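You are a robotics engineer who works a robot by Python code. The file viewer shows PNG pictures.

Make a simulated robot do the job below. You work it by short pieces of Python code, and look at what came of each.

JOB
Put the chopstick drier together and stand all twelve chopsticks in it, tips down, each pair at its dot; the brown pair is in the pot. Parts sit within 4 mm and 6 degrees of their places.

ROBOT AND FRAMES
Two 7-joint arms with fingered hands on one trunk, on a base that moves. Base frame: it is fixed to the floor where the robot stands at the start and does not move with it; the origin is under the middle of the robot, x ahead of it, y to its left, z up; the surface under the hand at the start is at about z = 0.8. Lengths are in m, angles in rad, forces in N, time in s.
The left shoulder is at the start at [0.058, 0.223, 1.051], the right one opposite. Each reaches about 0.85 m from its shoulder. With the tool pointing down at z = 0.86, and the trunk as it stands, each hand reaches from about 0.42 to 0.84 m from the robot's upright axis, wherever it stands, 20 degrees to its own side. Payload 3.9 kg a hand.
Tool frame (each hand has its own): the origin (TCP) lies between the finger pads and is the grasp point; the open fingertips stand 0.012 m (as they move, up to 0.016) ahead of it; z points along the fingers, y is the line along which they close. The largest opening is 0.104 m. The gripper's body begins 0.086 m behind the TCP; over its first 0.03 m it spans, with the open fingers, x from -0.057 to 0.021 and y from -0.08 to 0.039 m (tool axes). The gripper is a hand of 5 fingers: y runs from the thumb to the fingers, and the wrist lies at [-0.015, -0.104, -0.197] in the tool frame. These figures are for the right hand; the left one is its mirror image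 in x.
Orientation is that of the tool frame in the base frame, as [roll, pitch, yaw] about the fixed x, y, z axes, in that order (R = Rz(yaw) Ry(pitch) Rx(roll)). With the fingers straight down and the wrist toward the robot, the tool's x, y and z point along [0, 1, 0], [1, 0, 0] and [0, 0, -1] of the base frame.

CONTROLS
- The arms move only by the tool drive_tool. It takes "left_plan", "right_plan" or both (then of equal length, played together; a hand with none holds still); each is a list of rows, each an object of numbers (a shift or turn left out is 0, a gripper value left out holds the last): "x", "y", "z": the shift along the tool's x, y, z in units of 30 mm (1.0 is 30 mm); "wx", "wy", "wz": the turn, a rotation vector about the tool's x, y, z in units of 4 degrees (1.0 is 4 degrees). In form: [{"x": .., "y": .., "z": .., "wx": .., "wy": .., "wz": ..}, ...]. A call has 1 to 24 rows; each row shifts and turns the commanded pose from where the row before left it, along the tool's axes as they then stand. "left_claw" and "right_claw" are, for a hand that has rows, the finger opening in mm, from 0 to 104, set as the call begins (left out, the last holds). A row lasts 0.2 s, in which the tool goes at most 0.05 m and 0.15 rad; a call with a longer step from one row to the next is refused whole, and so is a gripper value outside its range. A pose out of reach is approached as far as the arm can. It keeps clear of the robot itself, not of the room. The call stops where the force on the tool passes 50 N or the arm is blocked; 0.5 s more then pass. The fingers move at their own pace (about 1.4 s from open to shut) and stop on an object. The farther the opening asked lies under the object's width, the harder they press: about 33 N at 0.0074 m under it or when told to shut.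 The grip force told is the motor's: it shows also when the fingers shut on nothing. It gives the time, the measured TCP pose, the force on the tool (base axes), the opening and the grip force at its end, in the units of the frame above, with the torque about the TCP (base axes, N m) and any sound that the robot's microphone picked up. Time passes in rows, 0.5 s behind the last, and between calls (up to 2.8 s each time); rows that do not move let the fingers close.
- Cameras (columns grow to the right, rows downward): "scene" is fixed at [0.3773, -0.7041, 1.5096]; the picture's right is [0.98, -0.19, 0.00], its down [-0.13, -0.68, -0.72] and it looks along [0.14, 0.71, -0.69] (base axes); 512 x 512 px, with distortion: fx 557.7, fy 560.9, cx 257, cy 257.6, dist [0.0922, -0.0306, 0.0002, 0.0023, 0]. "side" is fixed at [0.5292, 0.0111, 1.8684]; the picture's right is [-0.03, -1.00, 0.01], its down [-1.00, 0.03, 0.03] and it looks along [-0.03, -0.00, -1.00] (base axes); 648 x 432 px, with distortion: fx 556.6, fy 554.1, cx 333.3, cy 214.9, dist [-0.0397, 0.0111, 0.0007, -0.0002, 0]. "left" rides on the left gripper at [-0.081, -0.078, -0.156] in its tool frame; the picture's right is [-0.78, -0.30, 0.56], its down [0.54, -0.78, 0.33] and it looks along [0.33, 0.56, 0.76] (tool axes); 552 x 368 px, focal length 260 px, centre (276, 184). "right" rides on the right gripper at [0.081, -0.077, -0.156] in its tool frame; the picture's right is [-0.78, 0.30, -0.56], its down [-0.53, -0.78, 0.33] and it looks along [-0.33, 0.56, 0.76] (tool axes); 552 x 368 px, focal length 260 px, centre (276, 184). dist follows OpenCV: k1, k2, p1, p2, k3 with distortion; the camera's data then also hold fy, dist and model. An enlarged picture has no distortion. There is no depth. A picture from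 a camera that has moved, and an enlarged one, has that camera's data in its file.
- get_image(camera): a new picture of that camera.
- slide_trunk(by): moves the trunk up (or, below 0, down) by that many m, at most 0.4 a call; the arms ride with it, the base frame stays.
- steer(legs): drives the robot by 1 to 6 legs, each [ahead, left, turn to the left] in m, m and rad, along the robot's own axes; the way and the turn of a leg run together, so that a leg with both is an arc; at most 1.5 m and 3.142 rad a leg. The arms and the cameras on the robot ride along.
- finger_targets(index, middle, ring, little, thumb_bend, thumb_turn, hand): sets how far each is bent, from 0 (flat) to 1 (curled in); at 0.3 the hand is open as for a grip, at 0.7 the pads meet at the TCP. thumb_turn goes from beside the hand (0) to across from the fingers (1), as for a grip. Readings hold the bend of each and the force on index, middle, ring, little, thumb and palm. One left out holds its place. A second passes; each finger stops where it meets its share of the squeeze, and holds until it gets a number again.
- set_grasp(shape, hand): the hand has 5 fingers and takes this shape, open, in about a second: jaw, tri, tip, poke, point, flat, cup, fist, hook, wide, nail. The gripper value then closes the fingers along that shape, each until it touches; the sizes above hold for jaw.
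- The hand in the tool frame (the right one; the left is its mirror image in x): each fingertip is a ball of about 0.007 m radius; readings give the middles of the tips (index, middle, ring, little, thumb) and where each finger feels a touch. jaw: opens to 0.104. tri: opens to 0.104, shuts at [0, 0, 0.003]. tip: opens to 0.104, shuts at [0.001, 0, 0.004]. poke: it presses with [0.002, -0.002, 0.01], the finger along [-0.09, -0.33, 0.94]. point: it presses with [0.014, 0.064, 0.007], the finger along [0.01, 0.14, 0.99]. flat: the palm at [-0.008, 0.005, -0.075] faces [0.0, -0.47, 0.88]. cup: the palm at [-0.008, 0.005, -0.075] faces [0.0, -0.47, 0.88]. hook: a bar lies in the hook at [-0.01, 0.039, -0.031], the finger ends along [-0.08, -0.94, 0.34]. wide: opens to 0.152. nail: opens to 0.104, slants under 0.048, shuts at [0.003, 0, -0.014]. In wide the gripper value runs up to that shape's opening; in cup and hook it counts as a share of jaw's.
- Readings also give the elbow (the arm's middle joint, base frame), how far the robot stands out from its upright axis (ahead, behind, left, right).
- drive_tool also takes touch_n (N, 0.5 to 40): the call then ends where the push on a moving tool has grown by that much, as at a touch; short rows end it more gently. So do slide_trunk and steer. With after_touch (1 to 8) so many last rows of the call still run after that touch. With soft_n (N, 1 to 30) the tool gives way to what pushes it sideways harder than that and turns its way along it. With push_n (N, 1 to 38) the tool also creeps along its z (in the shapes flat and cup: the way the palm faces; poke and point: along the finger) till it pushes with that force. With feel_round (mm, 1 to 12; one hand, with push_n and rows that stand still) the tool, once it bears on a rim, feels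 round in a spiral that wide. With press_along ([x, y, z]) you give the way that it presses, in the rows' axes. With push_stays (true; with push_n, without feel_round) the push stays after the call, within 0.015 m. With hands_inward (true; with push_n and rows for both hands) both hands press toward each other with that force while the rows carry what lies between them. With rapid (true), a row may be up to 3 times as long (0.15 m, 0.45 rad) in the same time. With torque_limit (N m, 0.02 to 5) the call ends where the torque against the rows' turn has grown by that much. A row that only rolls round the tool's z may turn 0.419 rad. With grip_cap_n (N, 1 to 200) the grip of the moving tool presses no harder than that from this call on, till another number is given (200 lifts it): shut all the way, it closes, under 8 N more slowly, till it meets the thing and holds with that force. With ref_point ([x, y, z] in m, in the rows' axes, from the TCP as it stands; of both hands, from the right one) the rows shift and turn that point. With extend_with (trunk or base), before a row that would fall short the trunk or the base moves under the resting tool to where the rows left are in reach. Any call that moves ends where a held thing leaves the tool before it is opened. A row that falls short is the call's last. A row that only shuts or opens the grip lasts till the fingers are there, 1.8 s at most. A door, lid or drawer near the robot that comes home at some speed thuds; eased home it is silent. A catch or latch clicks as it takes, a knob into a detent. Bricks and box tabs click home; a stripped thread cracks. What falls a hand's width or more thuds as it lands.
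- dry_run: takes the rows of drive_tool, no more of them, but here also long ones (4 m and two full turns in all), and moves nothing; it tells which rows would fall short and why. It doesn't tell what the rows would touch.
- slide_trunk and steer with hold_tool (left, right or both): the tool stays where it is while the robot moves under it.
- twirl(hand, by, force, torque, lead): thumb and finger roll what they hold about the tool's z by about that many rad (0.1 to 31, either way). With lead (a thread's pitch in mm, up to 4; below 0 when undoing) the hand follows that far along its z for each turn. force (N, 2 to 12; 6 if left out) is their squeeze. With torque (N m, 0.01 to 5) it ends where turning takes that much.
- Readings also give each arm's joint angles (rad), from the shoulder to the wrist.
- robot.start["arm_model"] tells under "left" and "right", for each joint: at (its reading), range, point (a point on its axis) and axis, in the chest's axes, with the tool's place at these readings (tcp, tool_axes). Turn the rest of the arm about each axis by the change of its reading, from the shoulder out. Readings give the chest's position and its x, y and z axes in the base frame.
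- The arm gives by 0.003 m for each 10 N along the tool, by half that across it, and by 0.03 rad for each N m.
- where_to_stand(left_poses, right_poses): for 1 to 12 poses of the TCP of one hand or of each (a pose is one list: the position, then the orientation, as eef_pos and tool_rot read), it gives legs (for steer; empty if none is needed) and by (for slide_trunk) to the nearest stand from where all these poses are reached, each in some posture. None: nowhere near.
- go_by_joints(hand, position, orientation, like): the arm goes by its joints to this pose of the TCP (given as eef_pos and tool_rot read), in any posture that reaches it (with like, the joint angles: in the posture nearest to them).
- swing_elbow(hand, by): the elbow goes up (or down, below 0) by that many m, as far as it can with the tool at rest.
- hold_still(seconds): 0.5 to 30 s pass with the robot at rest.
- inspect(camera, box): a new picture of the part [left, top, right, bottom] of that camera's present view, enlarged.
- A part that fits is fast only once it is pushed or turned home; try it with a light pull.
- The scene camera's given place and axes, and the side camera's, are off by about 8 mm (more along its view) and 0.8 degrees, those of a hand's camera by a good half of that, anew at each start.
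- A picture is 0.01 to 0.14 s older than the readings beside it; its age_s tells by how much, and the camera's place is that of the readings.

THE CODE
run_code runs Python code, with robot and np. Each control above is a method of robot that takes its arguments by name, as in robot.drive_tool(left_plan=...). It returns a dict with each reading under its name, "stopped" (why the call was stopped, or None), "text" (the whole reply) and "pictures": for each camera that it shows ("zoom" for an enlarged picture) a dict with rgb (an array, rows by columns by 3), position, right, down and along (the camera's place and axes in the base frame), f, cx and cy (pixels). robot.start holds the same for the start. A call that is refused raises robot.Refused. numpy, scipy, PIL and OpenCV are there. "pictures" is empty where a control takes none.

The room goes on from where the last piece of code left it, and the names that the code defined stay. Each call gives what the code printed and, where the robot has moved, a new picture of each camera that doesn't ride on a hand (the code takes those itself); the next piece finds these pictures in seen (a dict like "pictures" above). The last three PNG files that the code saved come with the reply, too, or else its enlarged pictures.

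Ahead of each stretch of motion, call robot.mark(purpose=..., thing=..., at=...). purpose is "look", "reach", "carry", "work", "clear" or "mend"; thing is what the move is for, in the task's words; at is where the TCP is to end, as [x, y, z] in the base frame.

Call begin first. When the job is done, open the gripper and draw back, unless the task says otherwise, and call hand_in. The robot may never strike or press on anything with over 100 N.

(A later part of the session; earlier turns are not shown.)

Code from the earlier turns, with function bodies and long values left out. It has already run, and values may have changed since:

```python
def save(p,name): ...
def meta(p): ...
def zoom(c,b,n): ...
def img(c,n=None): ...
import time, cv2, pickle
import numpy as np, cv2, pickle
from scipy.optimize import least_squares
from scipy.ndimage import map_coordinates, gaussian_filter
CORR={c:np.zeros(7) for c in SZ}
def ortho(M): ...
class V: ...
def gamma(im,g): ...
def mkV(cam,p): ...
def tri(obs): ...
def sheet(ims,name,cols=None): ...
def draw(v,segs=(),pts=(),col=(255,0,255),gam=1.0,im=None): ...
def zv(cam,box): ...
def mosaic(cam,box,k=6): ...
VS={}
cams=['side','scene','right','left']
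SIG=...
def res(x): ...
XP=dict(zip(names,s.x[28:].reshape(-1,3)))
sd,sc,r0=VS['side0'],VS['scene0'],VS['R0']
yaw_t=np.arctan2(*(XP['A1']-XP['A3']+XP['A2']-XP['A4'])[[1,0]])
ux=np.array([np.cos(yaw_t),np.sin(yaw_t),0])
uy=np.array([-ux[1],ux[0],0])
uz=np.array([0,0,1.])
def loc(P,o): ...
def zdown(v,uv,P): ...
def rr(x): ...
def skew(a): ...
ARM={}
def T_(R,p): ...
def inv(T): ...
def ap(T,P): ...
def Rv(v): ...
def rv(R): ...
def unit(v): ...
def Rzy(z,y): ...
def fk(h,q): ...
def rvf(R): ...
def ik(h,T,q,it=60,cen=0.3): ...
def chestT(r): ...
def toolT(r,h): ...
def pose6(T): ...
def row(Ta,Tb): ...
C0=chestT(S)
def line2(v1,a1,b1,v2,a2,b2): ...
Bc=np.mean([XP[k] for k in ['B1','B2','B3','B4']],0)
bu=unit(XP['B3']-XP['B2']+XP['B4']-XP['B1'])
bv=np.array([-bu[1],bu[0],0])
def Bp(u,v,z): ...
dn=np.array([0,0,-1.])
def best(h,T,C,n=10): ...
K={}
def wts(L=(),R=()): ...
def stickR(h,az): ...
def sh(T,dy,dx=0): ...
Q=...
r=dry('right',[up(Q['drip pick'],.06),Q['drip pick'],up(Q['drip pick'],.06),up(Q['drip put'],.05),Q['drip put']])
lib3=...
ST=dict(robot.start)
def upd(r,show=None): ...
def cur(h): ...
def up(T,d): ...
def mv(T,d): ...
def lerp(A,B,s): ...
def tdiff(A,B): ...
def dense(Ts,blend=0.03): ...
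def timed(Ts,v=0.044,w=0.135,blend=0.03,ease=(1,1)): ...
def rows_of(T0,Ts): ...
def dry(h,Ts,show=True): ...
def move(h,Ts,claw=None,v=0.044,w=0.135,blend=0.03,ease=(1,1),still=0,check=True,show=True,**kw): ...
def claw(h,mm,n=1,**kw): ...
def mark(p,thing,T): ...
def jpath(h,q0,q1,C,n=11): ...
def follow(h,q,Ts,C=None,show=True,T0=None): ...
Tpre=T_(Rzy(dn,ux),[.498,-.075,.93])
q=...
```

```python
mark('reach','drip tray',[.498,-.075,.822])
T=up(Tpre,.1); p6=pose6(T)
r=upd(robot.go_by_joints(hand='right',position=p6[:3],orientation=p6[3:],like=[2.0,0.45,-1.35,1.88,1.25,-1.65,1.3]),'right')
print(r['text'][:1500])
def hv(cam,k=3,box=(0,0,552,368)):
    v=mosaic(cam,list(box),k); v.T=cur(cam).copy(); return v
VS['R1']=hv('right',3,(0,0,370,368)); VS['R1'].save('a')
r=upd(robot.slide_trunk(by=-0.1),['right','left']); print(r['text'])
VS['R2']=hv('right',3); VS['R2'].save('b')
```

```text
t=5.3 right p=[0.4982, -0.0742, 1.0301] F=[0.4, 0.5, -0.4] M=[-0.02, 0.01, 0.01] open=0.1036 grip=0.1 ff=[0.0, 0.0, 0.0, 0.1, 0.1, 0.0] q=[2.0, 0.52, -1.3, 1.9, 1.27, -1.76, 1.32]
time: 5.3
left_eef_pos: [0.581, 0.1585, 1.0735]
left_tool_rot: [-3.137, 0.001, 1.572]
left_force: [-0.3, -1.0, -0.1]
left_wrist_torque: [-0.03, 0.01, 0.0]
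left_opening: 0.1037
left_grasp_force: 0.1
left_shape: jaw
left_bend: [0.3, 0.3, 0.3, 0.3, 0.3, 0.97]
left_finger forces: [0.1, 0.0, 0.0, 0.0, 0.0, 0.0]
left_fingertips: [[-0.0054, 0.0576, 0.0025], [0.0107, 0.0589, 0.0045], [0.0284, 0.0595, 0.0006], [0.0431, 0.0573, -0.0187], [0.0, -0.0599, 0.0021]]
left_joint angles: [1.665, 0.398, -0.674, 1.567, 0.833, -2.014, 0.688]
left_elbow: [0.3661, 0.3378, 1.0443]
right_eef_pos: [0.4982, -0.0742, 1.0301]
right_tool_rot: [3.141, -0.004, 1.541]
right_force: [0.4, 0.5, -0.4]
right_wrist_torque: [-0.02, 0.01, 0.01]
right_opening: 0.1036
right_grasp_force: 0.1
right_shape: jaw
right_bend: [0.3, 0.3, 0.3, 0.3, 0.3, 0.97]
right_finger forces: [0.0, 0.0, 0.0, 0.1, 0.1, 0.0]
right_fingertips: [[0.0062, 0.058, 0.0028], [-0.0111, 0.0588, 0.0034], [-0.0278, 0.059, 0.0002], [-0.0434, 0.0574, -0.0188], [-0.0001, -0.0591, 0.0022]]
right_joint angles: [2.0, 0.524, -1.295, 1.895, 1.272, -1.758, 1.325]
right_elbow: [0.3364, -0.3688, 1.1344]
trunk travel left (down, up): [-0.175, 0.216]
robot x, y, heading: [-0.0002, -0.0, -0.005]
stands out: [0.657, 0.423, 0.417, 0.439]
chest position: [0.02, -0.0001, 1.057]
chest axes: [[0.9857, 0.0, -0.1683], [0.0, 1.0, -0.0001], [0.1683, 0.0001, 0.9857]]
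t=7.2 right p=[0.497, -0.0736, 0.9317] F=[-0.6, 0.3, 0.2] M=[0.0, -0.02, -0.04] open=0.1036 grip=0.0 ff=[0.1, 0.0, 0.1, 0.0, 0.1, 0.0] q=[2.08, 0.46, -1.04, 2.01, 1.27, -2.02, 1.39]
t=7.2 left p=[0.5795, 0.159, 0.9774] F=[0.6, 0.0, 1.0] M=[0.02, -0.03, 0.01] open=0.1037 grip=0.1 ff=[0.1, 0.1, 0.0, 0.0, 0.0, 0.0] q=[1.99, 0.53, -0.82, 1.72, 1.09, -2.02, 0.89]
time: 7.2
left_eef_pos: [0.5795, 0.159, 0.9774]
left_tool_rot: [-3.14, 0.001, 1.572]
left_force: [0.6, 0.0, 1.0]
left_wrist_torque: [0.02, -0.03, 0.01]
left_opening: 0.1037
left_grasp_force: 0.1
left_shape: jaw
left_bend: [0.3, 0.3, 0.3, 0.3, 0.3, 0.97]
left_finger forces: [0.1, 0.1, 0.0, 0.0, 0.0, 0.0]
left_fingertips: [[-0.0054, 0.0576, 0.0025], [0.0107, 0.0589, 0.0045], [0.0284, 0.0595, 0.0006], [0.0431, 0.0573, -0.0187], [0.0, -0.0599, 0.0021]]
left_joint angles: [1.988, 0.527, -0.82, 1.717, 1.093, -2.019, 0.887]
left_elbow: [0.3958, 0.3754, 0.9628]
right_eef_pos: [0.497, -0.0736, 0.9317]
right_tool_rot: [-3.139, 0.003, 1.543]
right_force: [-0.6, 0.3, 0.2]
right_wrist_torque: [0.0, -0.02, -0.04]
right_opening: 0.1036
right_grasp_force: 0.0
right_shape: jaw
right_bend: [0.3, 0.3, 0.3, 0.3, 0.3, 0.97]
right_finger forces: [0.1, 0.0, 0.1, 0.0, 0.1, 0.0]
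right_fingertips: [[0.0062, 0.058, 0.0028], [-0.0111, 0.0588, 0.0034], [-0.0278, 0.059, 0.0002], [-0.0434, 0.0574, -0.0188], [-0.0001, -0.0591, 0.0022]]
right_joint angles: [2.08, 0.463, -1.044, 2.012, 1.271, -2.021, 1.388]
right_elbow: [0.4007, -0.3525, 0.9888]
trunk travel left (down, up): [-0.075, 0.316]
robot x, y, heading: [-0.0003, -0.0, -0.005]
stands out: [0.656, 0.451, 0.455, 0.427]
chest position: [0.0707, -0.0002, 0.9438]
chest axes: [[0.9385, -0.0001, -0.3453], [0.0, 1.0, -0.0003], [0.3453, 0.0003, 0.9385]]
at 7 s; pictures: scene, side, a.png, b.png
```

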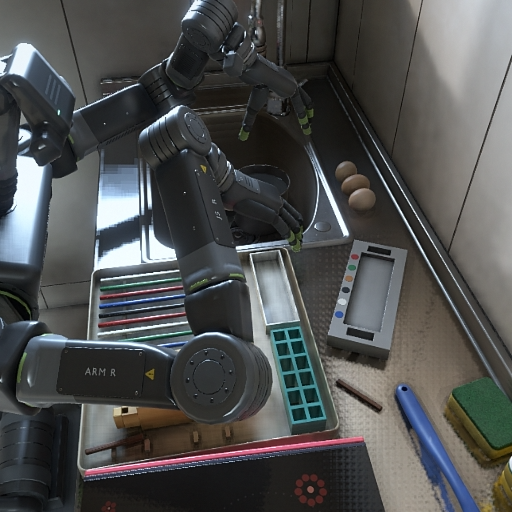

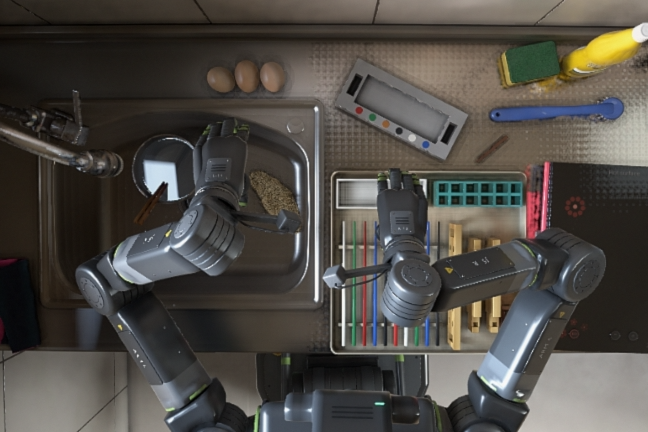

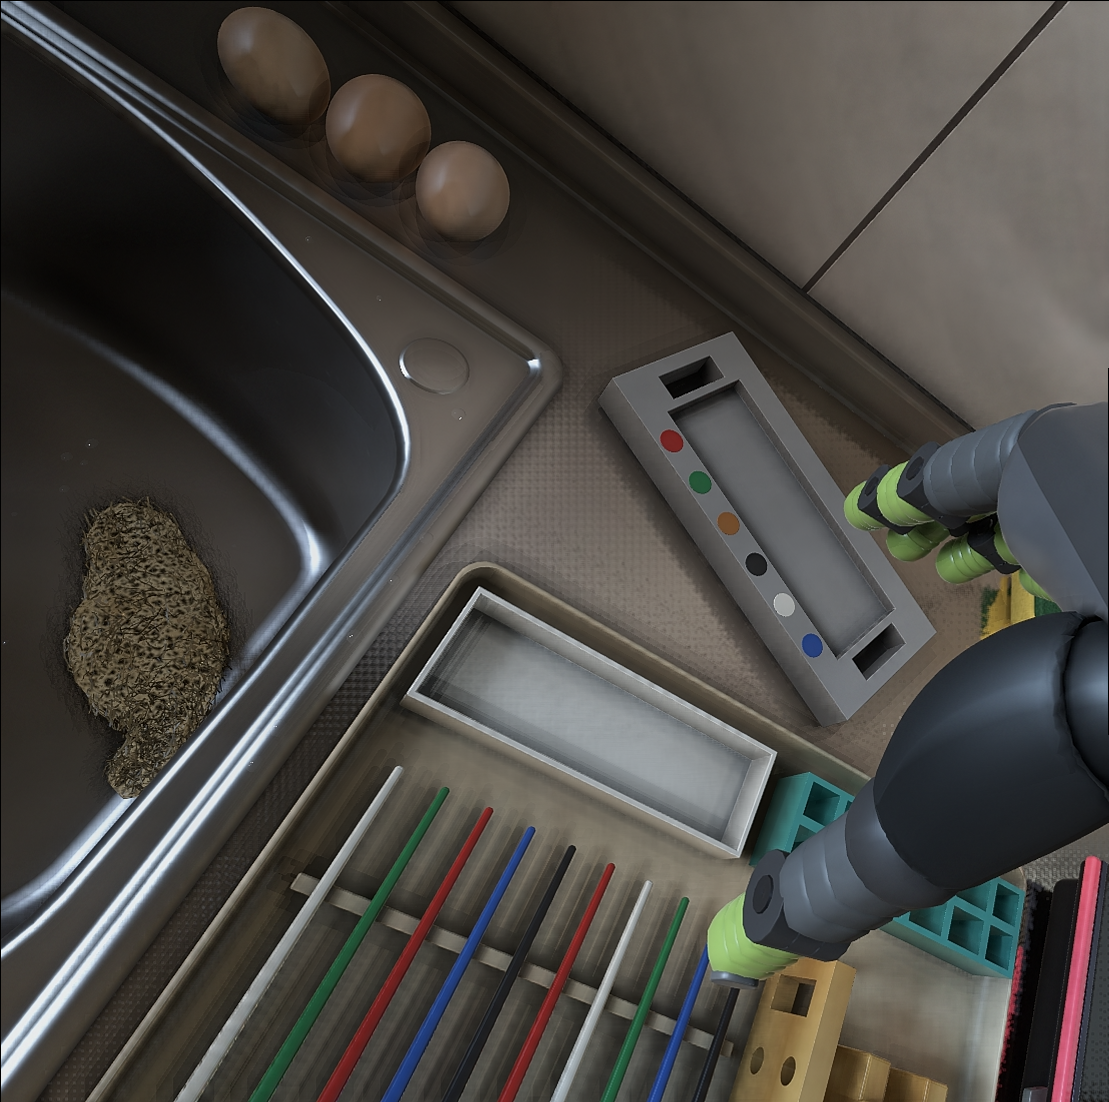

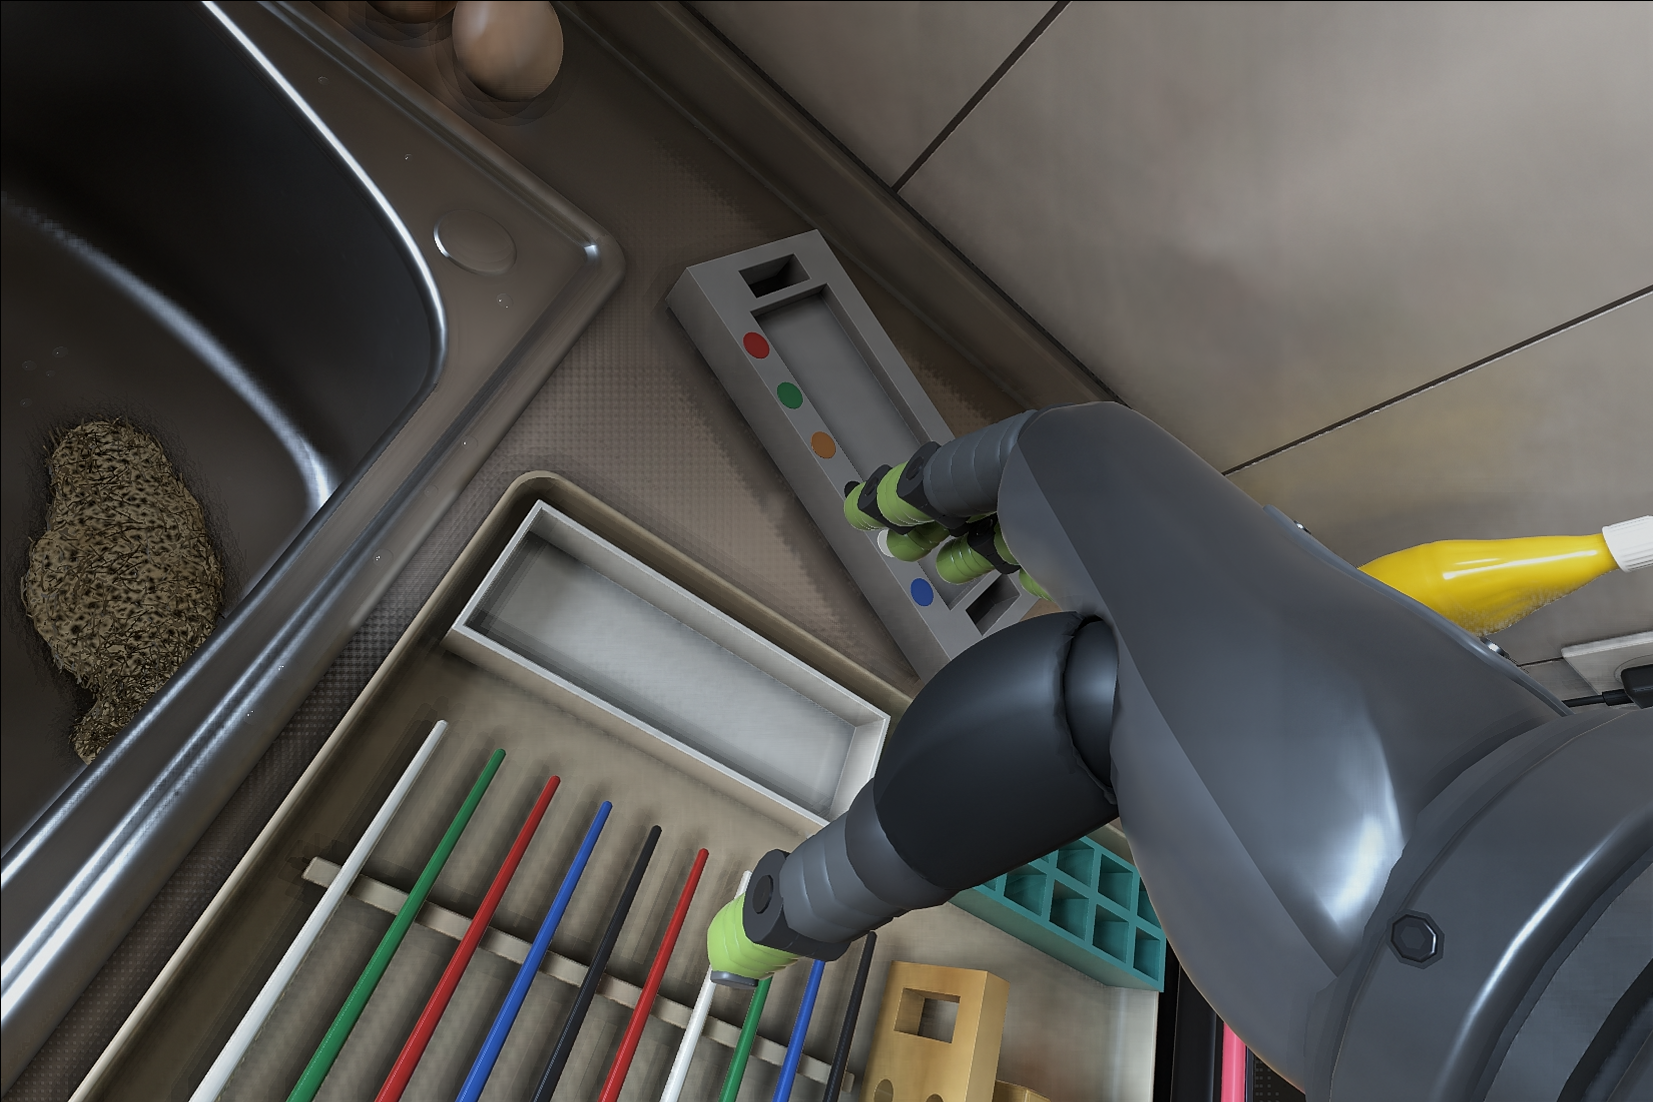

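```python
lib4 = r'''
def rect(x,y,z,cx=0,cy=0):
    P=[np.array([cx+a*x/2,cy+b*y/2,z]) for a,b in [(-1,-1),(1,-1),(1,1),(-1,1)]]; return [(P[i],P[(i+1)%4]) for i in range(4)]
def verts(x,y,z0,z1,cx=0,cy=0): return [(np.array([cx+a*x/2,cy+b*y/2,z0]),np.array([cx+a*x/2,cy+b*y/2,z1])) for a,b in [(-1,-1),(1,-1),(1,1),(-1,1)]]
def circ(r,z,cx,cy,n=12):
    r=r*1.011 if n==12 else r
    P=[np.array([cx+r*np.cos(t),cy+r*np.sin(t),z]) for t in np.linspace(0,2*np.pi,n+1)]; return list(zip(P[:-1],P[1:]))
def box(x,y,z0,z1,cx=0,cy=0): return (np.array([cx-x/2,cy-y/2,z0]),np.array([cx+x/2,cy+y/2,z1]))
DIM=dict(bL=.2305,bW=.095,bH=.0255,rL=.1713,rW=.0586,mO=.0988,mL=.0152,mW=.0413,dP=.028,dV=-.038,dR=.007,dZ=.0008,
 tL=.168,tW=.055,tH=.0245,tw=.0025,gL=.160,gW=.047,gH=.032,gw=.004,gm=.0045,aL=.231,aW=.056,aT=.012,amL=.0152,amW=.033,hR=.0054,hV=.014,
 pL=.124,pW=.055,pT=.014,plL=.018,plW=.038,puL=.033,puW=.032,phZ=.0127,ph=.0086,kL=.075,kT=.007)
def m_base(d=DIM):
    E=rect(d['bL'],d['bW'],0)+rect(d['rL'],d['rW'],0)
    for s in (-1,1): E+=rect(d['mL'],d['mW'],0,s*d['mO'])
    for i in range(6): E+=circ(d['dR'],d['dZ'],(i-2.5)*d['dP'],d['dV'])
    return np.array(E),[box(d['bL'],d['bW'],-d['bH'],0)]
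def m_drip(d=DIM):
    L,W,H,w=d['tL'],d['tW'],d['tH'],d['tw']
    return np.array(rect(L,W,0)+rect(L-2*w,W-2*w,0)+verts(L,W,-H,0)),[box(L,W,-H,0)]
def m_grid(d=DIM):
    L,W,H,w,m=d['gL'],d['gW'],d['gH'],d['gw'],d['gm']; E=rect(L,W,0)+verts(L,W,-H,0)
    for i in range(6):
        a=max((i-3)*d['dP']+m/2,-L/2+w); b=min((i-2)*d['dP']-m/2,L/2-w)
        for s in (-1,1): E+=rect(b-a,W/2-w-m/2,0,(a+b)/2,s*(W/2-w+m/2)/2)
    return np.array(E),[box(L,W,-H,0)]
def m_bar(d=DIM):
    L,W,T=d['aL'],d['aW'],d['aT']; E=verts(L,W,-T/2,T/2)
    for z in (-T/2,T/2):
        E+=rect(L,W,z)
        for s in (-1,1):
            E+=rect(d['amL'],d['amW'],z,s*d['mO'])
            for i in range(6): E+=circ(d['hR'],z,(i-2.5)*d['dP'],s*d['hV'],8)
    return np.array(E),[box(L,W,-T/2,T/2)]
def m_post(d=DIM):
    # origin: middle of the lower shoulder; x thickness, y width, z up
    T=d['pT']; L=d['pL']; c=0.0005; E=[]; B=[]
    for W,z0,z1,cc in [(d['pW'],0,L,c),(d['plW'],-d['plL'],0,c*1.4),(d['puW'],L,L+d['phZ']+d['ph'],0),(d['puW'],L+d['phZ']+d['ph'],L+d['puL'],c*1.4)]:
        E+=verts(T-cc,W-cc,z0,z1); B.append(box(T-cc,W-cc,z0,z1))
    E+=rect(T-c,d['pW']-c,c/2)+rect(T-c,d['pW']-c,L-c/2)+rect(T-2*c,d['plW']-2*c,-d['plL']+c)+rect(T-2*c,d['puW']-2*c,L+d['puL']-c)
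    for s in (-1,1):
        y=s*d['puW']/2; h=d['ph']/2; z0=L+d['phZ']; z1=z0+d['ph']
        P=[np.array(p) for p in [(-h,y,z0),(h,y,z0),(h,y,z1),(-h,y,z1)]]; E+=[(P[i],P[(i+1)%4]) for i in range(4)]
    return np.array(E),B
def hidden(P,cam,T,boxes,eps=0.0002):
    Ti=inv(T); p=ap(Ti,P); c=ap(Ti,cam); d=c-p; d=np.where(abs(d)<1e-12,1e-12,d); out=np.zeros(len(p),bool)
    for lo,hi in boxes:
        t1=(lo+eps-p)/d; t2=(hi-eps-p)/d; tn=np.minimum(t1,t2).max(1); tf=np.maximum(t1,t2).min(1)
        out|=(tn<tf)&(tf>0)&(tn<1)
    return out
def samples(v,E,T,occ,step=14):
    A=ap(T,E[:,0]); B=ap(T,E[:,1]); ok=(v.depth(A)>.02)&(v.depth(B)>.02); l=np.linalg.norm(v.proj(A)-v.proj(B),axis=1); ei=[];ss=[]
    for i in np.where(ok&(l>3))[0]:
        n=int(min(40,max(1,l[i]//step))); ei+=[i]*n; ss+=list((np.arange(n)+.5)/n)
    ei=np.array(ei,int); ss=np.array(ss); P=A[ei]*(1-ss[:,None])+B[ei]*ss[:,None]; k=np.ones(len(ei),bool)
    for To,bx in occ: k&=~hidden(P,v.pose()[0],To,bx)
    uv=v.proj(P); H,W=v.rgb.shape[:2]; k&=(uv[:,0]>8)&(uv[:,0]<W-8)&(uv[:,1]>8)&(uv[:,1]<H-8)
    if getattr(v,'mask',None) is not None:
        ij=uv.astype(int); k&=~v.mask[ij[:,1].clip(0,H-1),ij[:,0].clip(0,W-1)]
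    t=v.proj(B)[ei]-v.proj(A)[ei]; t/=np.linalg.norm(t,axis=1)[:,None]
    return ei[k],uv[k],t[k],l[ei][k]
def edges(v,E,T,occ,r,thr=1.2):
    ei,uv,t,l=samples(v,E,T,occ)
    if len(ei)==0: return ei,uv
    n=np.c_[-t[:,1],t[:,0]]; o=np.arange(-r-1.5,r+1.51,.5); a=np.linspace(-1,1,5)
    hw=np.minimum(l/3,5)
    X=uv[:,None,None]+o[None,:,None,None]*n[:,None,None]+(a[None,:]*hw[:,None])[:,None,:,None]*t[:,None,None]
    g=v.g(); I=np.stack([map_coordinates(g[...,c],[X[...,1],X[...,0]],order=1,mode='nearest') for c in range(3)],-1)
    D=I[:,2:]-I[:,:-2]; G=np.sqrt((D.mean(2)**2).mean(-1)); Gs=np.sqrt((D**2).mean(-1)).mean(2); o=o[1:-1]
    pk=np.zeros_like(G,bool); pk[:,1:-1]=(G[:,1:-1]>=G[:,2:])&(G[:,1:-1]>G[:,:-2])
    S=np.sqrt(G)*pk*np.exp(-.5*(o/(r*.8))**2); j=S.argmax(1).clip(1,len(o)-2); i=np.arange(len(j))
    g0,g1,g2=G[i,j-1],G[i,j],G[i,j+1]; off=o[j]+.5*(.5*(g0-g2)/np.minimum(g0-2*g1+g2,-1e-6)).clip(-1,1)
    k=(S[i,j]>0)&(g1>thr)&(g1>.8*Gs[i,j])
    return ei[k],(uv+off[:,None]*n)[k]
def eres(v,E,T,ob,c=None,own=None):
    ei,uv=ob; A=v.proj(ap(T,E[:,0]),c,own)[ei]; B=v.proj(ap(T,E[:,1]),c,own)[ei]; t=B-A; t/=np.linalg.norm(t,axis=1)[:,None]
    return (uv-A)[:,0]*-t[:,1]+(uv-A)[:,1]*t[:,0]
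def dT(T,x,piv=None):
    p=T[:3,3] if piv is None else piv; R=Rv(x[3:6]); return T_(R@T[:3,:3],p+R@(T[:3,3]-p)+x[:3])
def fit(views,model,T,occ=(),rs=(12,8,5,3,2),sig=(.01,.01,.01,.2,.2,.2),piv=None,show=True):
    E,B=model; sig=np.array(sig,float); T0=T; x=np.zeros(6)
    for r in rs:
        T=dT(T0,x*sig,piv); obs=[edges(v,E,T,[(T,B)]+list(occ),r) for v in views]; sc=max(.6,r/4)
        def f(x):
            e=np.concatenate([eres(v,E,dT(T0,x*sig,piv),o) for v,o in zip(views,obs)])
            return np.r_[np.sign(e)*sc*np.sqrt(np.log1p((e/sc)**2))*.5,x]
        s=least_squares(f,x,diff_step=None,method='lm'); x=s.x
    T=dT(T0,x*sig,piv); cov=np.linalg.inv(s.jac.T@s.jac)
    if show: print('fit: shift mm',(x*sig)[:3].round(5)*1000,'deg',np.degrees((x*sig)[3:]).round(2),'sd',(np.sqrt(np.diag(cov))*sig*[1000,1000,1000,57,57,57]).round(2),[(len(o[0]),round(float(np.median(abs(eres(v,E,T,o)))),2) if len(o[0]) else None) for v,o in zip(views,obs)])
    return T
def ov(v,items,gam=.8,occ=()):
    im=gamma(v.rgb,gam).copy(); oc=[(T,m[1]) for m,T in items]+list(occ)
    for m,T in items:
        ei,uv,t,l=samples(v,m[0],T,oc,step=6)
        for p in uv: cv2.circle(im,tuple(int(x) for x in np.round(p*16)),10,(255,0,255),-1,cv2.LINE_AA,4)
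    return im
def Tz(x,y,z,yaw): return T_(Rv([0,0,yaw]),[x,y,z])
def yawof(T): return np.arctan2(T[1,0],T[0,0])
'''
open('lib4.py','w').write(lib4); exec(lib4)
VS['L1']=hv('left',4,(400,0,552,260))
VS['R0'].T=toolT(robot.start,'right'); VS['L0'].T=toolT(robot.start,'left')
PP=dict(base=np.r_[Bc,np.arctan2(bu[1],bu[0])],drip=np.r_[np.mean([XP['T%d'%i] for i in (1,2,3,4)],0),yaw_t-np.pi/2],grid=np.r_[np.mean([XP['G%d'%i] for i in (1,2,3,4)],0),yaw_t-np.pi/2])
MOD=dict(base=m_base,drip=m_drip,grid=m_grid)
for n in ['R1','R2','L1']:
    for k in ['base','drip']: print(n,k,end=' '); fit([VS[n]],MOD[k](),Tz(*PP[k]),sig=(.004,.004,.004,.01,.01,.01))
it=[(MOD[k](),Tz(*PP[k])) for k in PP]
sheet([ov(VS['R2'].crop((780,580),900,800,1.1),it),ov(VS['L1'],it)],'a')
```

```text
R1 base fit: shift mm [-1.    0.68  1.47] deg [-0.14 -0.41 -0.04] sd [0.48 0.28 0.65 0.27 0.27 0.21] [(207, 0.2)]
R1 drip fit: shift mm [-0.8   0.95  2.19] deg [ 0.09 -0.14 -0.14] sd [0.28 0.22 0.95 0.47 0.48 0.17] [(132, 0.23)]
R2 base fit: shift mm [-0.07  0.16 -0.41] deg [-0.11 -0.25 -0.06] sd [0.48 0.26 0.47 0.22 0.21 0.21] [(206, 0.25)]
R2 drip fit: shift mm [0.06 0.67 0.38] deg [ 0.06 -0.05 -0.16] sd [0.32 0.15 0.8  0.4  0.44 0.17] [(151, 0.28)]
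L1 base fit: shift mm [-2.05 -0.13 -0.38] deg [ 0.29 -0.27  0.15] sd [0.68 0.35 0.95 0.25 0.27 0.22] [(170, 0.19)]
L1 drip fit: shift mm [-0.48  0.6  -0.08] deg [-0.03  0.05  0.24] sd [0.73 0.88 3.8  0.55 0.55 0.35] [(51, 0.58)]
at 7 s; pictures: a.png
```

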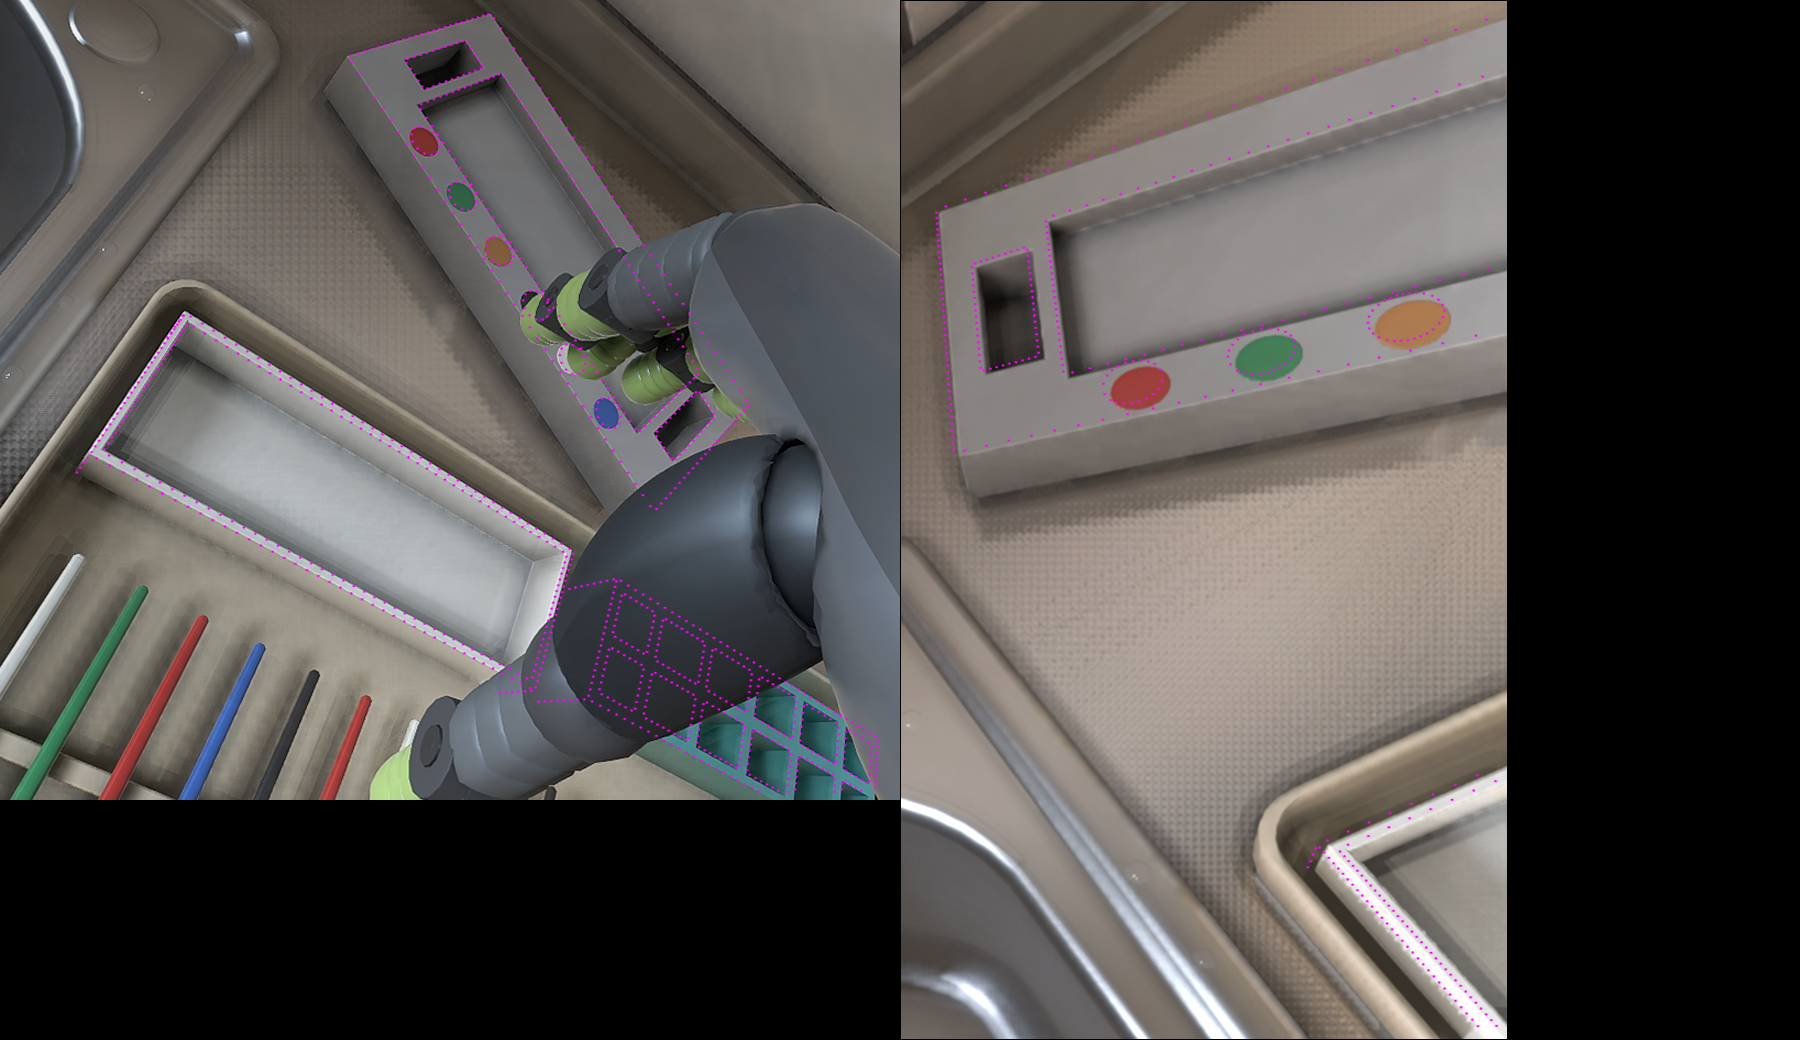

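```python
# frames of bar / posts as they lie
Rbar=np.array([ux,uz,-uy]).T      # x along, y up, z to the right
Rpost=np.array([uy,-uz,-ux]).T    # x thickness, z toward the robot (upper tenon)
print(np.linalg.det(Rbar),np.linalg.det(Rpost))
A_=np.mean([XP['A%d'%i] for i in (1,2,3,4)],0)
PP['bar']=np.r_[A_-[0,0,.028],0]; PP['post1']=np.r_[(XP['P1']+XP['P2'])/2-[0,0,.0275],0]; PP['post2']=np.r_[(XP['P5']+XP['P6'])/2-[0,0,.0275],0]
MOD.update(bar=m_bar,post1=m_post,post2=m_post)
R0_={'bar':Rbar,'post1':Rpost,'post2':Rpost}
def PT_(k,p=None):
    p=PP[k] if p is None else p; return T_(Rv([0,0,p[3]])@R0_.get(k,np.eye(3)),p[:3])
USE={'side0':list(PP),'scene0':list(PP),'R0':list(PP),'L0':['base','drip'],'R1':['base','drip','grid','bar'],'R2':['base','drip','grid','bar'],'L1':['base','drip']}
def hand_mask(v):
    m=np.zeros(v.rgb.shape[:2],np.uint8); f0,c0=778.5,np.array([828,552.])
    poly=np.array([(835,490),(920,435),(1040,400),(1130,395),(1700,760),(1700,1150),(1250,1150),(1110,830),(850,950),(750,995),(700,950),(745,850),(860,780),(900,690),(1010,610),(930,595),(870,560)],float)
    if v.cam=='left': poly[:,0]=2*c0[0]-poly[:,0]
    cv2.fillPoly(m,[np.round((poly-c0)/f0*v.f+[v.cx,v.cy]).astype(np.int32)],1); return m>0
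for n in ['R0','R1','R2']: VS[n].mask=hand_mask(VS[n])
def ba(USE,dims,rs=(8,4,2.5),show=True,freeP=None):
    hvs=[n for n in USE if VS[n].cam in('left','right')]; ks=[k for k in PP if any(k in u for u in USE.values())]
    for r in rs:
        items={k:(MOD[k](),PT_(k)) for k in ks}
        obs={(n,k):edges(VS[n],items[k][0][0],items[k][1],[(items[j][1],items[j][0][1]) for j in USE[n]],r*max(1,VS[n].f/1000) if VS[n].cam=='left' else r) for n in USE for k in USE[n]}
        obs={a:b for a,b in obs.items() if len(b[0])}
        x0=np.concatenate([CORR[c] for c in cams]+[VS[n].own for n in hvs]+[PP[k] for k in ks]+[[DIM[d] for d in dims]]); sc=max(.5,r/5)
        def un(x):
            C={c:x[7*i:7*i+7] for i,c in enumerate(cams)}; i=28; O={n:x[i+6*j:i+6*j+6] for j,n in enumerate(hvs)}; i+=6*len(hvs)
            P={k:x[i+4*j:i+4*j+4] for j,k in enumerate(ks)}; i+=4*len(ks); D=dict(DIM); D.update(zip(dims,x[i:])); return C,O,P,D
        cache={}
        def f(x):
            C,O,P,D=un(x); key=tuple(D[d] for d in dims)
            if key not in cache: cache[key]={k:MOD[k](D)[0] for k in ks}
            M=cache[key]; Tk={k:PT_(k,P[k]) for k in ks}
            e=np.concatenate([eres(VS[n],M[k],Tk[k],o,C[VS[n].cam],O.get(n)) for (n,k),o in obs.items()])
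            pr=[C[c]/(np.array(SIG[c])*[1,1,1,1,1,1,.3]) for c in cams]+[O[n]/([.0007]*3+[.0003]*3) for n in hvs]+[[(D[d]-DIM[d])/.002 for d in dims]]+[[(P[k][j]-PP[k][j])/.05 for k in ks for j in range(4)]]
            return np.concatenate([np.sign(e)*sc*np.sqrt(np.log1p((e/sc)**2))*.7]+pr)
        x=x0.copy()
        for it in range(3):
            r0_=f(x); J=np.stack([(f(x+1e-6*np.eye(len(x))[i])-r0_)/1e-6 for i in range(len(x))],1); x=x-np.linalg.lstsq(J,r0_,rcond=None)[0]*(1 if it==0 else .7)
        C,O,P,D=un(x); CORR.update(C); PP.update(P); DIM.update(D)
        for n in hvs: VS[n].own=O[n]
    sdv=un(np.sqrt(np.diag(np.linalg.inv(J.T@J))))
    if show:
        for c in cams: print(c,CORR[c]*1000,'sd',(sdv[0][c]*1000).round(1))
        for n in hvs: print(n,(VS[n].own*1000).round(2))
        for k in ks: print(k,PP[k],'sd',(sdv[2][k]*1000).round(1))
        print({d:round(DIM[d]*1000,2) for d in dims})
        print({n:round(float(np.median(np.concatenate([abs(eres(VS[n],MOD[k]()[0],PT_(k),o)) for (m,k),o in obs.items() if m==n]))),2) for n in USE})
t=time.time()
ba(USE,[d for d in DIM if d not in('bH','kL','kT','tH','gH')]); print(time.time()-t)
def tipsov(v,h,im,tips=None,T=None):
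    for p in ap(v.T if T is None else T,ST[h+'_fingertips'] if tips is None else tips):
        uv=v.proj(p); cv2.circle(im,tuple(int(x) for x in np.round(uv*16)),int(16*.007*v.f/v.depth(p)),(255,0,0),1,cv2.LINE_AA,4)
    return im
v=VS['R2'].crop((880,740),800,1200,2); v.T=VS['R2'].T
it=[(MOD[k](),PT_(k)) for k in PP]
sheet([tipsov(v,'right',gamma(v.rgb,.8).copy()),ov(sc.crop((550,950),1200,800,1.15),it)],'a')
```

```text
1.0 1.0
side [-1.3746 -3.199  -5.73   -4.161   1.9156  1.1146  0.0635] sd [1.5 1.2 1.7 2.3 2.5 2.9 0.9]
scene [ -1.0644  -6.2265   2.988    5.5522   4.0932 -12.2816  -0.2091] sd [0.7 1.4 1.3 2.3 2.3 2.8 0.9]
right [ 0.8415 -4.582   3.2464 -2.1476 -0.2307 -0.1037  0.0934] sd [1.2 1.  1.4 2.1 1.9 2.6 0.6]
left [ 1.0385  3.9204  1.1523 -1.4085 -5.0296  7.7375  0.0296] sd [1.8 2.1 1.8 2.1 2.  2.7 0.6]
R0 [-0.7   0.3   0.49  0.2   0.15  0.1 ]
L0 [-0.2   0.33  0.97  0.17  0.24  0.11]
R1 [ 0.13 -0.32 -0.01 -0.19 -0.07  0.48]
R2 [ 0.59 -0.07 -0.41 -0.03 -0.08 -0.58]
L1 [ 0.22 -0.26 -0.95 -0.19 -0.29 -0.09]
base [ 0.6872 -0.1195  0.8231 -2.0693] sd [2.1 2.  2.6 1.8]
drip [ 0.5292 -0.0777  0.8229 -1.5994] sd [2.1 2.  2.6 1.8]
grid [ 0.5239 -0.2601  0.8312 -1.5999] sd [2.1 2.  2.6 1.8]
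bar [ 0.3531 -0.211   0.8271 -0.0014] sd [2.1 2.  2.6 1.8]
post1 [ 0.4219 -0.2501  0.827  -0.001 ] sd [2.1 2.  2.6 1.9]
post2 [ 0.4208 -0.2861  0.8269 -0.001 ] sd [2.1 2.  2.6 1.9]
{'bL': np.float64(231.86), 'bW': np.float64(96.01), 'rL': np.float64(172.54), 'rW': np.float64(59.38), 'mO': np.float64(99.17), 'mL': np.float64(15.47), 'mW': np.float64(41.44), 'dP': np.float64(28.04), 'dV': np.float64(-38.84), 'dR': np.float64(7.07), 'dZ': np.float64(0.31), 'tL': np.float64(169.09), 'tW': np.float64(55.84), 'tw': np.float64(2.73), 'gL': np.float64(161.17), 'gW': np.float64(47.68), 'gw': np.float64(3.36), 'gm': np.float64(5.08), 'aL': np.float64(232.15), 'aW': np.float64(56.12), 'aT': np.float64(11.82), 'amL': np.float64(15.35), 'amW': np.float64(33.14), 'hR': np.float64(5.79), 'hV': np.float64(13.97), 'pL': np.float64(125.2), 'pW': np.float64(57.26), 'pT': np.float64(13.27), 'plL': np.float64(18.0), 'plW': np.float64(40.69), 'puL': np.float64(32.26), 'puW': np.float64(32.58), 'phZ': np.float64(12.07), 'ph': np.float64(8.86)}
{'side0': 0.27, 'scene0': 0.18, 'R0': 0.16, 'L0': 0.37, 'R1': 0.14, 'R2': 0.15, 'L1': 0.31}
7.904309272766113
at 7 s; pictures: none, as the robot has not moved
```

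View /workdir/runs/start0/a.png

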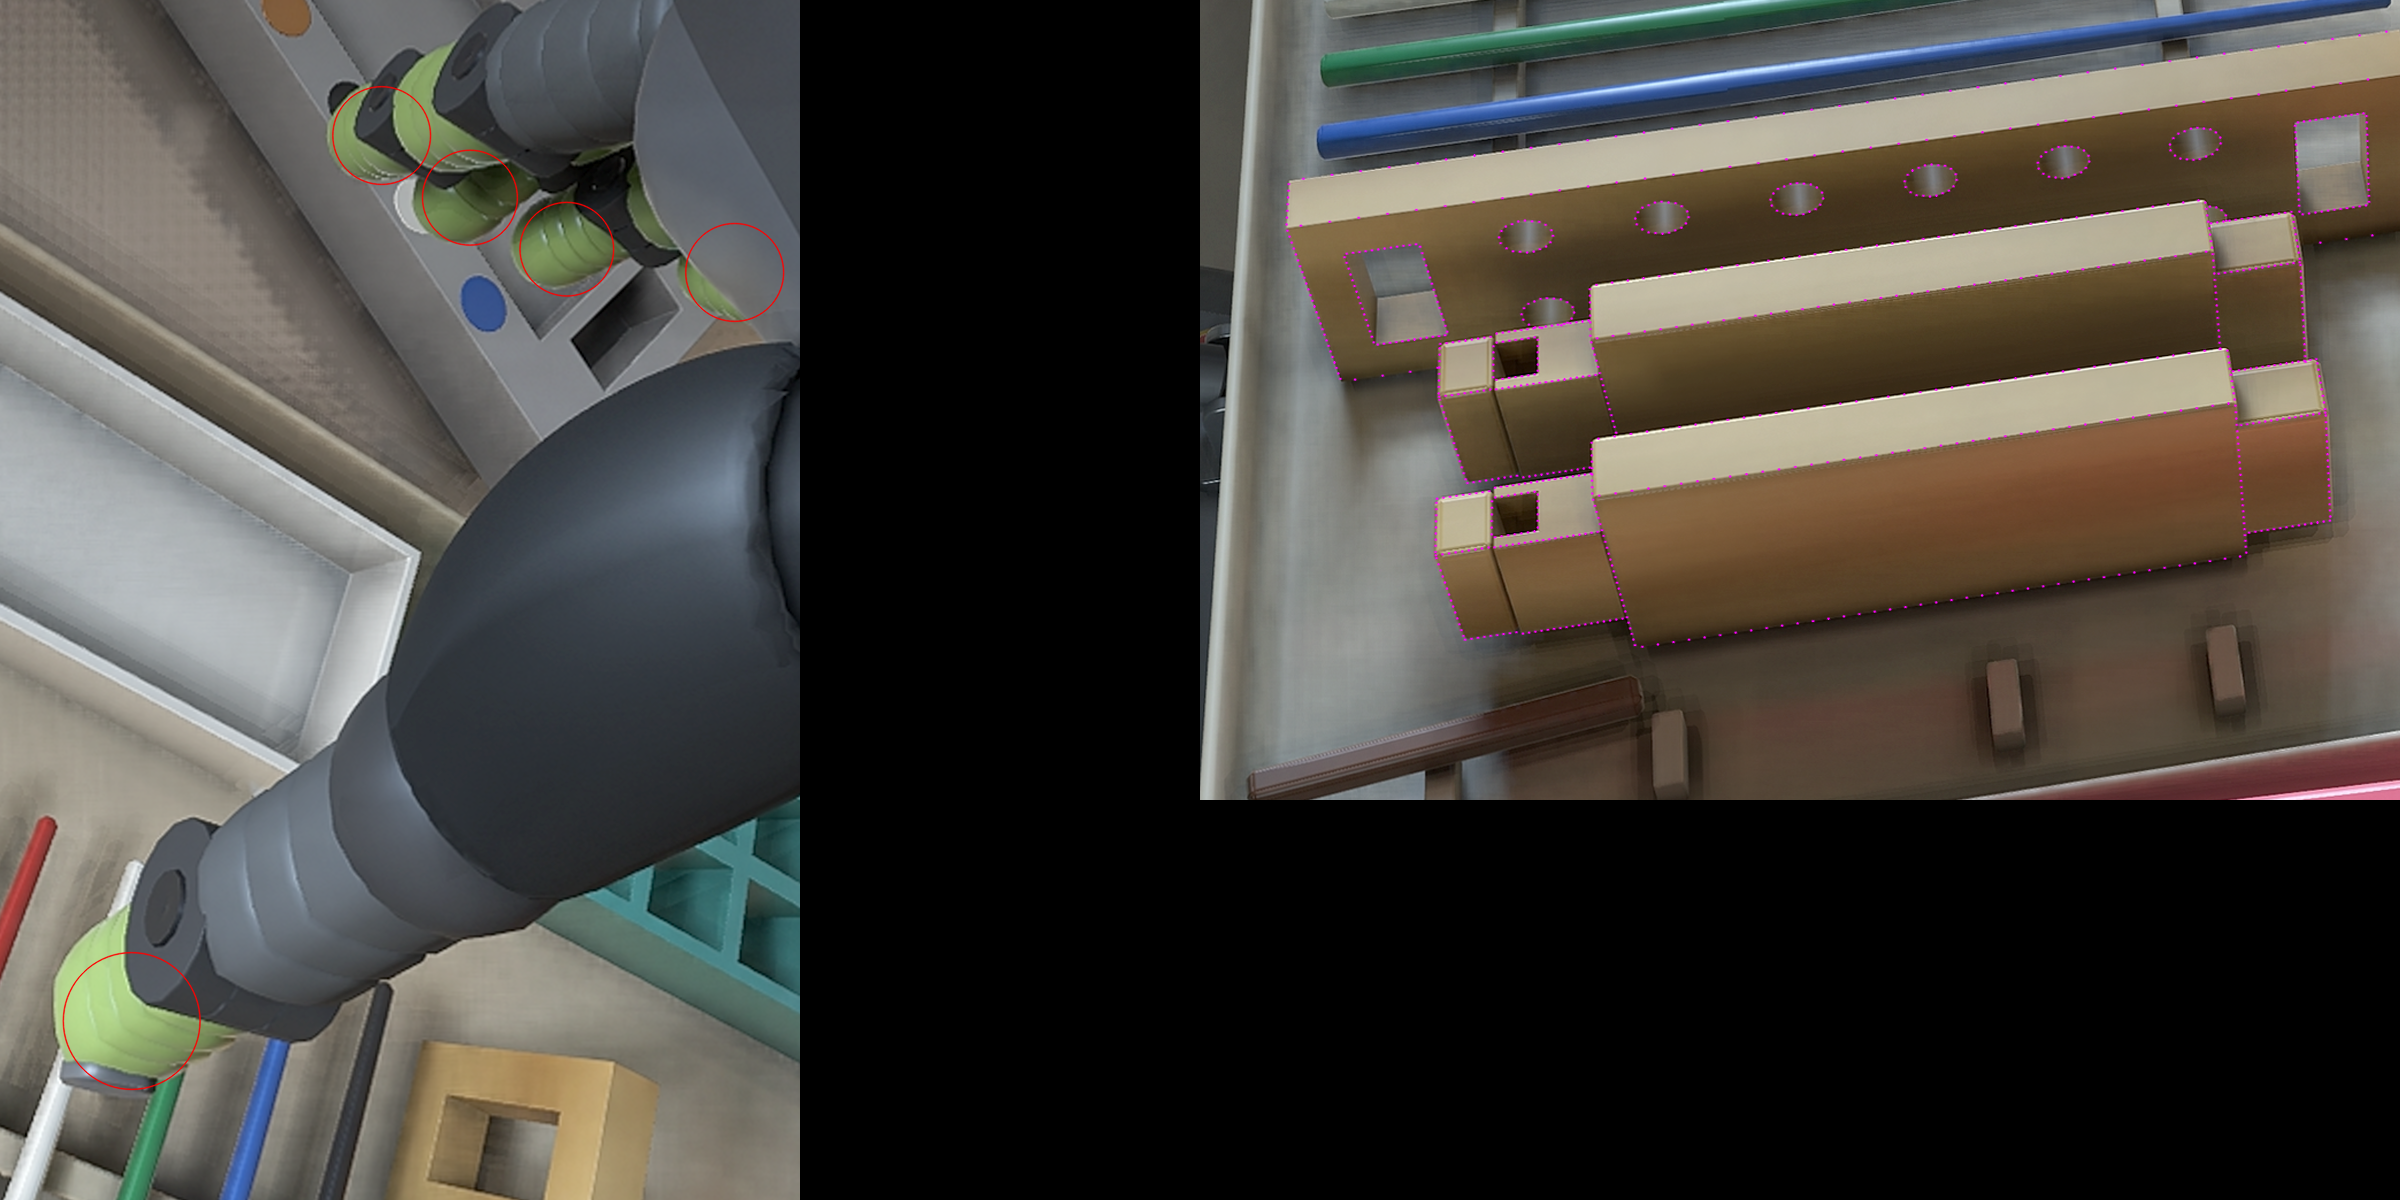

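```python
ims=[]; CR={}
tipsW=ap(VS['R0'].T,robot.start['right_fingertips'])
VS['side2']=mosaic('side',[360,150,450,215]); VS['scene2']=mosaic('scene',[225,190,320,265]); VS['scene2L']=mosaic('scene',[230,95,325,150]); VS['side2L']=mosaic('side',[190,110,270,170])
L_=[('scene0',tipsW[4]),('scene0',tipsW[2]),('side0',tipsW[4]),('side0',tipsW[0])]
tips2=ap(cur('right'),ST['right_fingertips']); tipsL=ap(cur('left'),ST['left_fingertips'])
L_+=[('scene2',tips2[2]),('side2',tips2[0]),('scene2L',tipsL[4]),('scene2L',tipsL[0])]
for n,P in L_:
    v=VS[n].around(P,.04,400); im=gamma(v.rgb,.75).copy(); cv2.circle(im,(200,200),70,(255,0,0),1,cv2.LINE_AA); ims.append(im)
sheet(ims,'a',4)
```

```text
at 7 s; pictures: a.png
```

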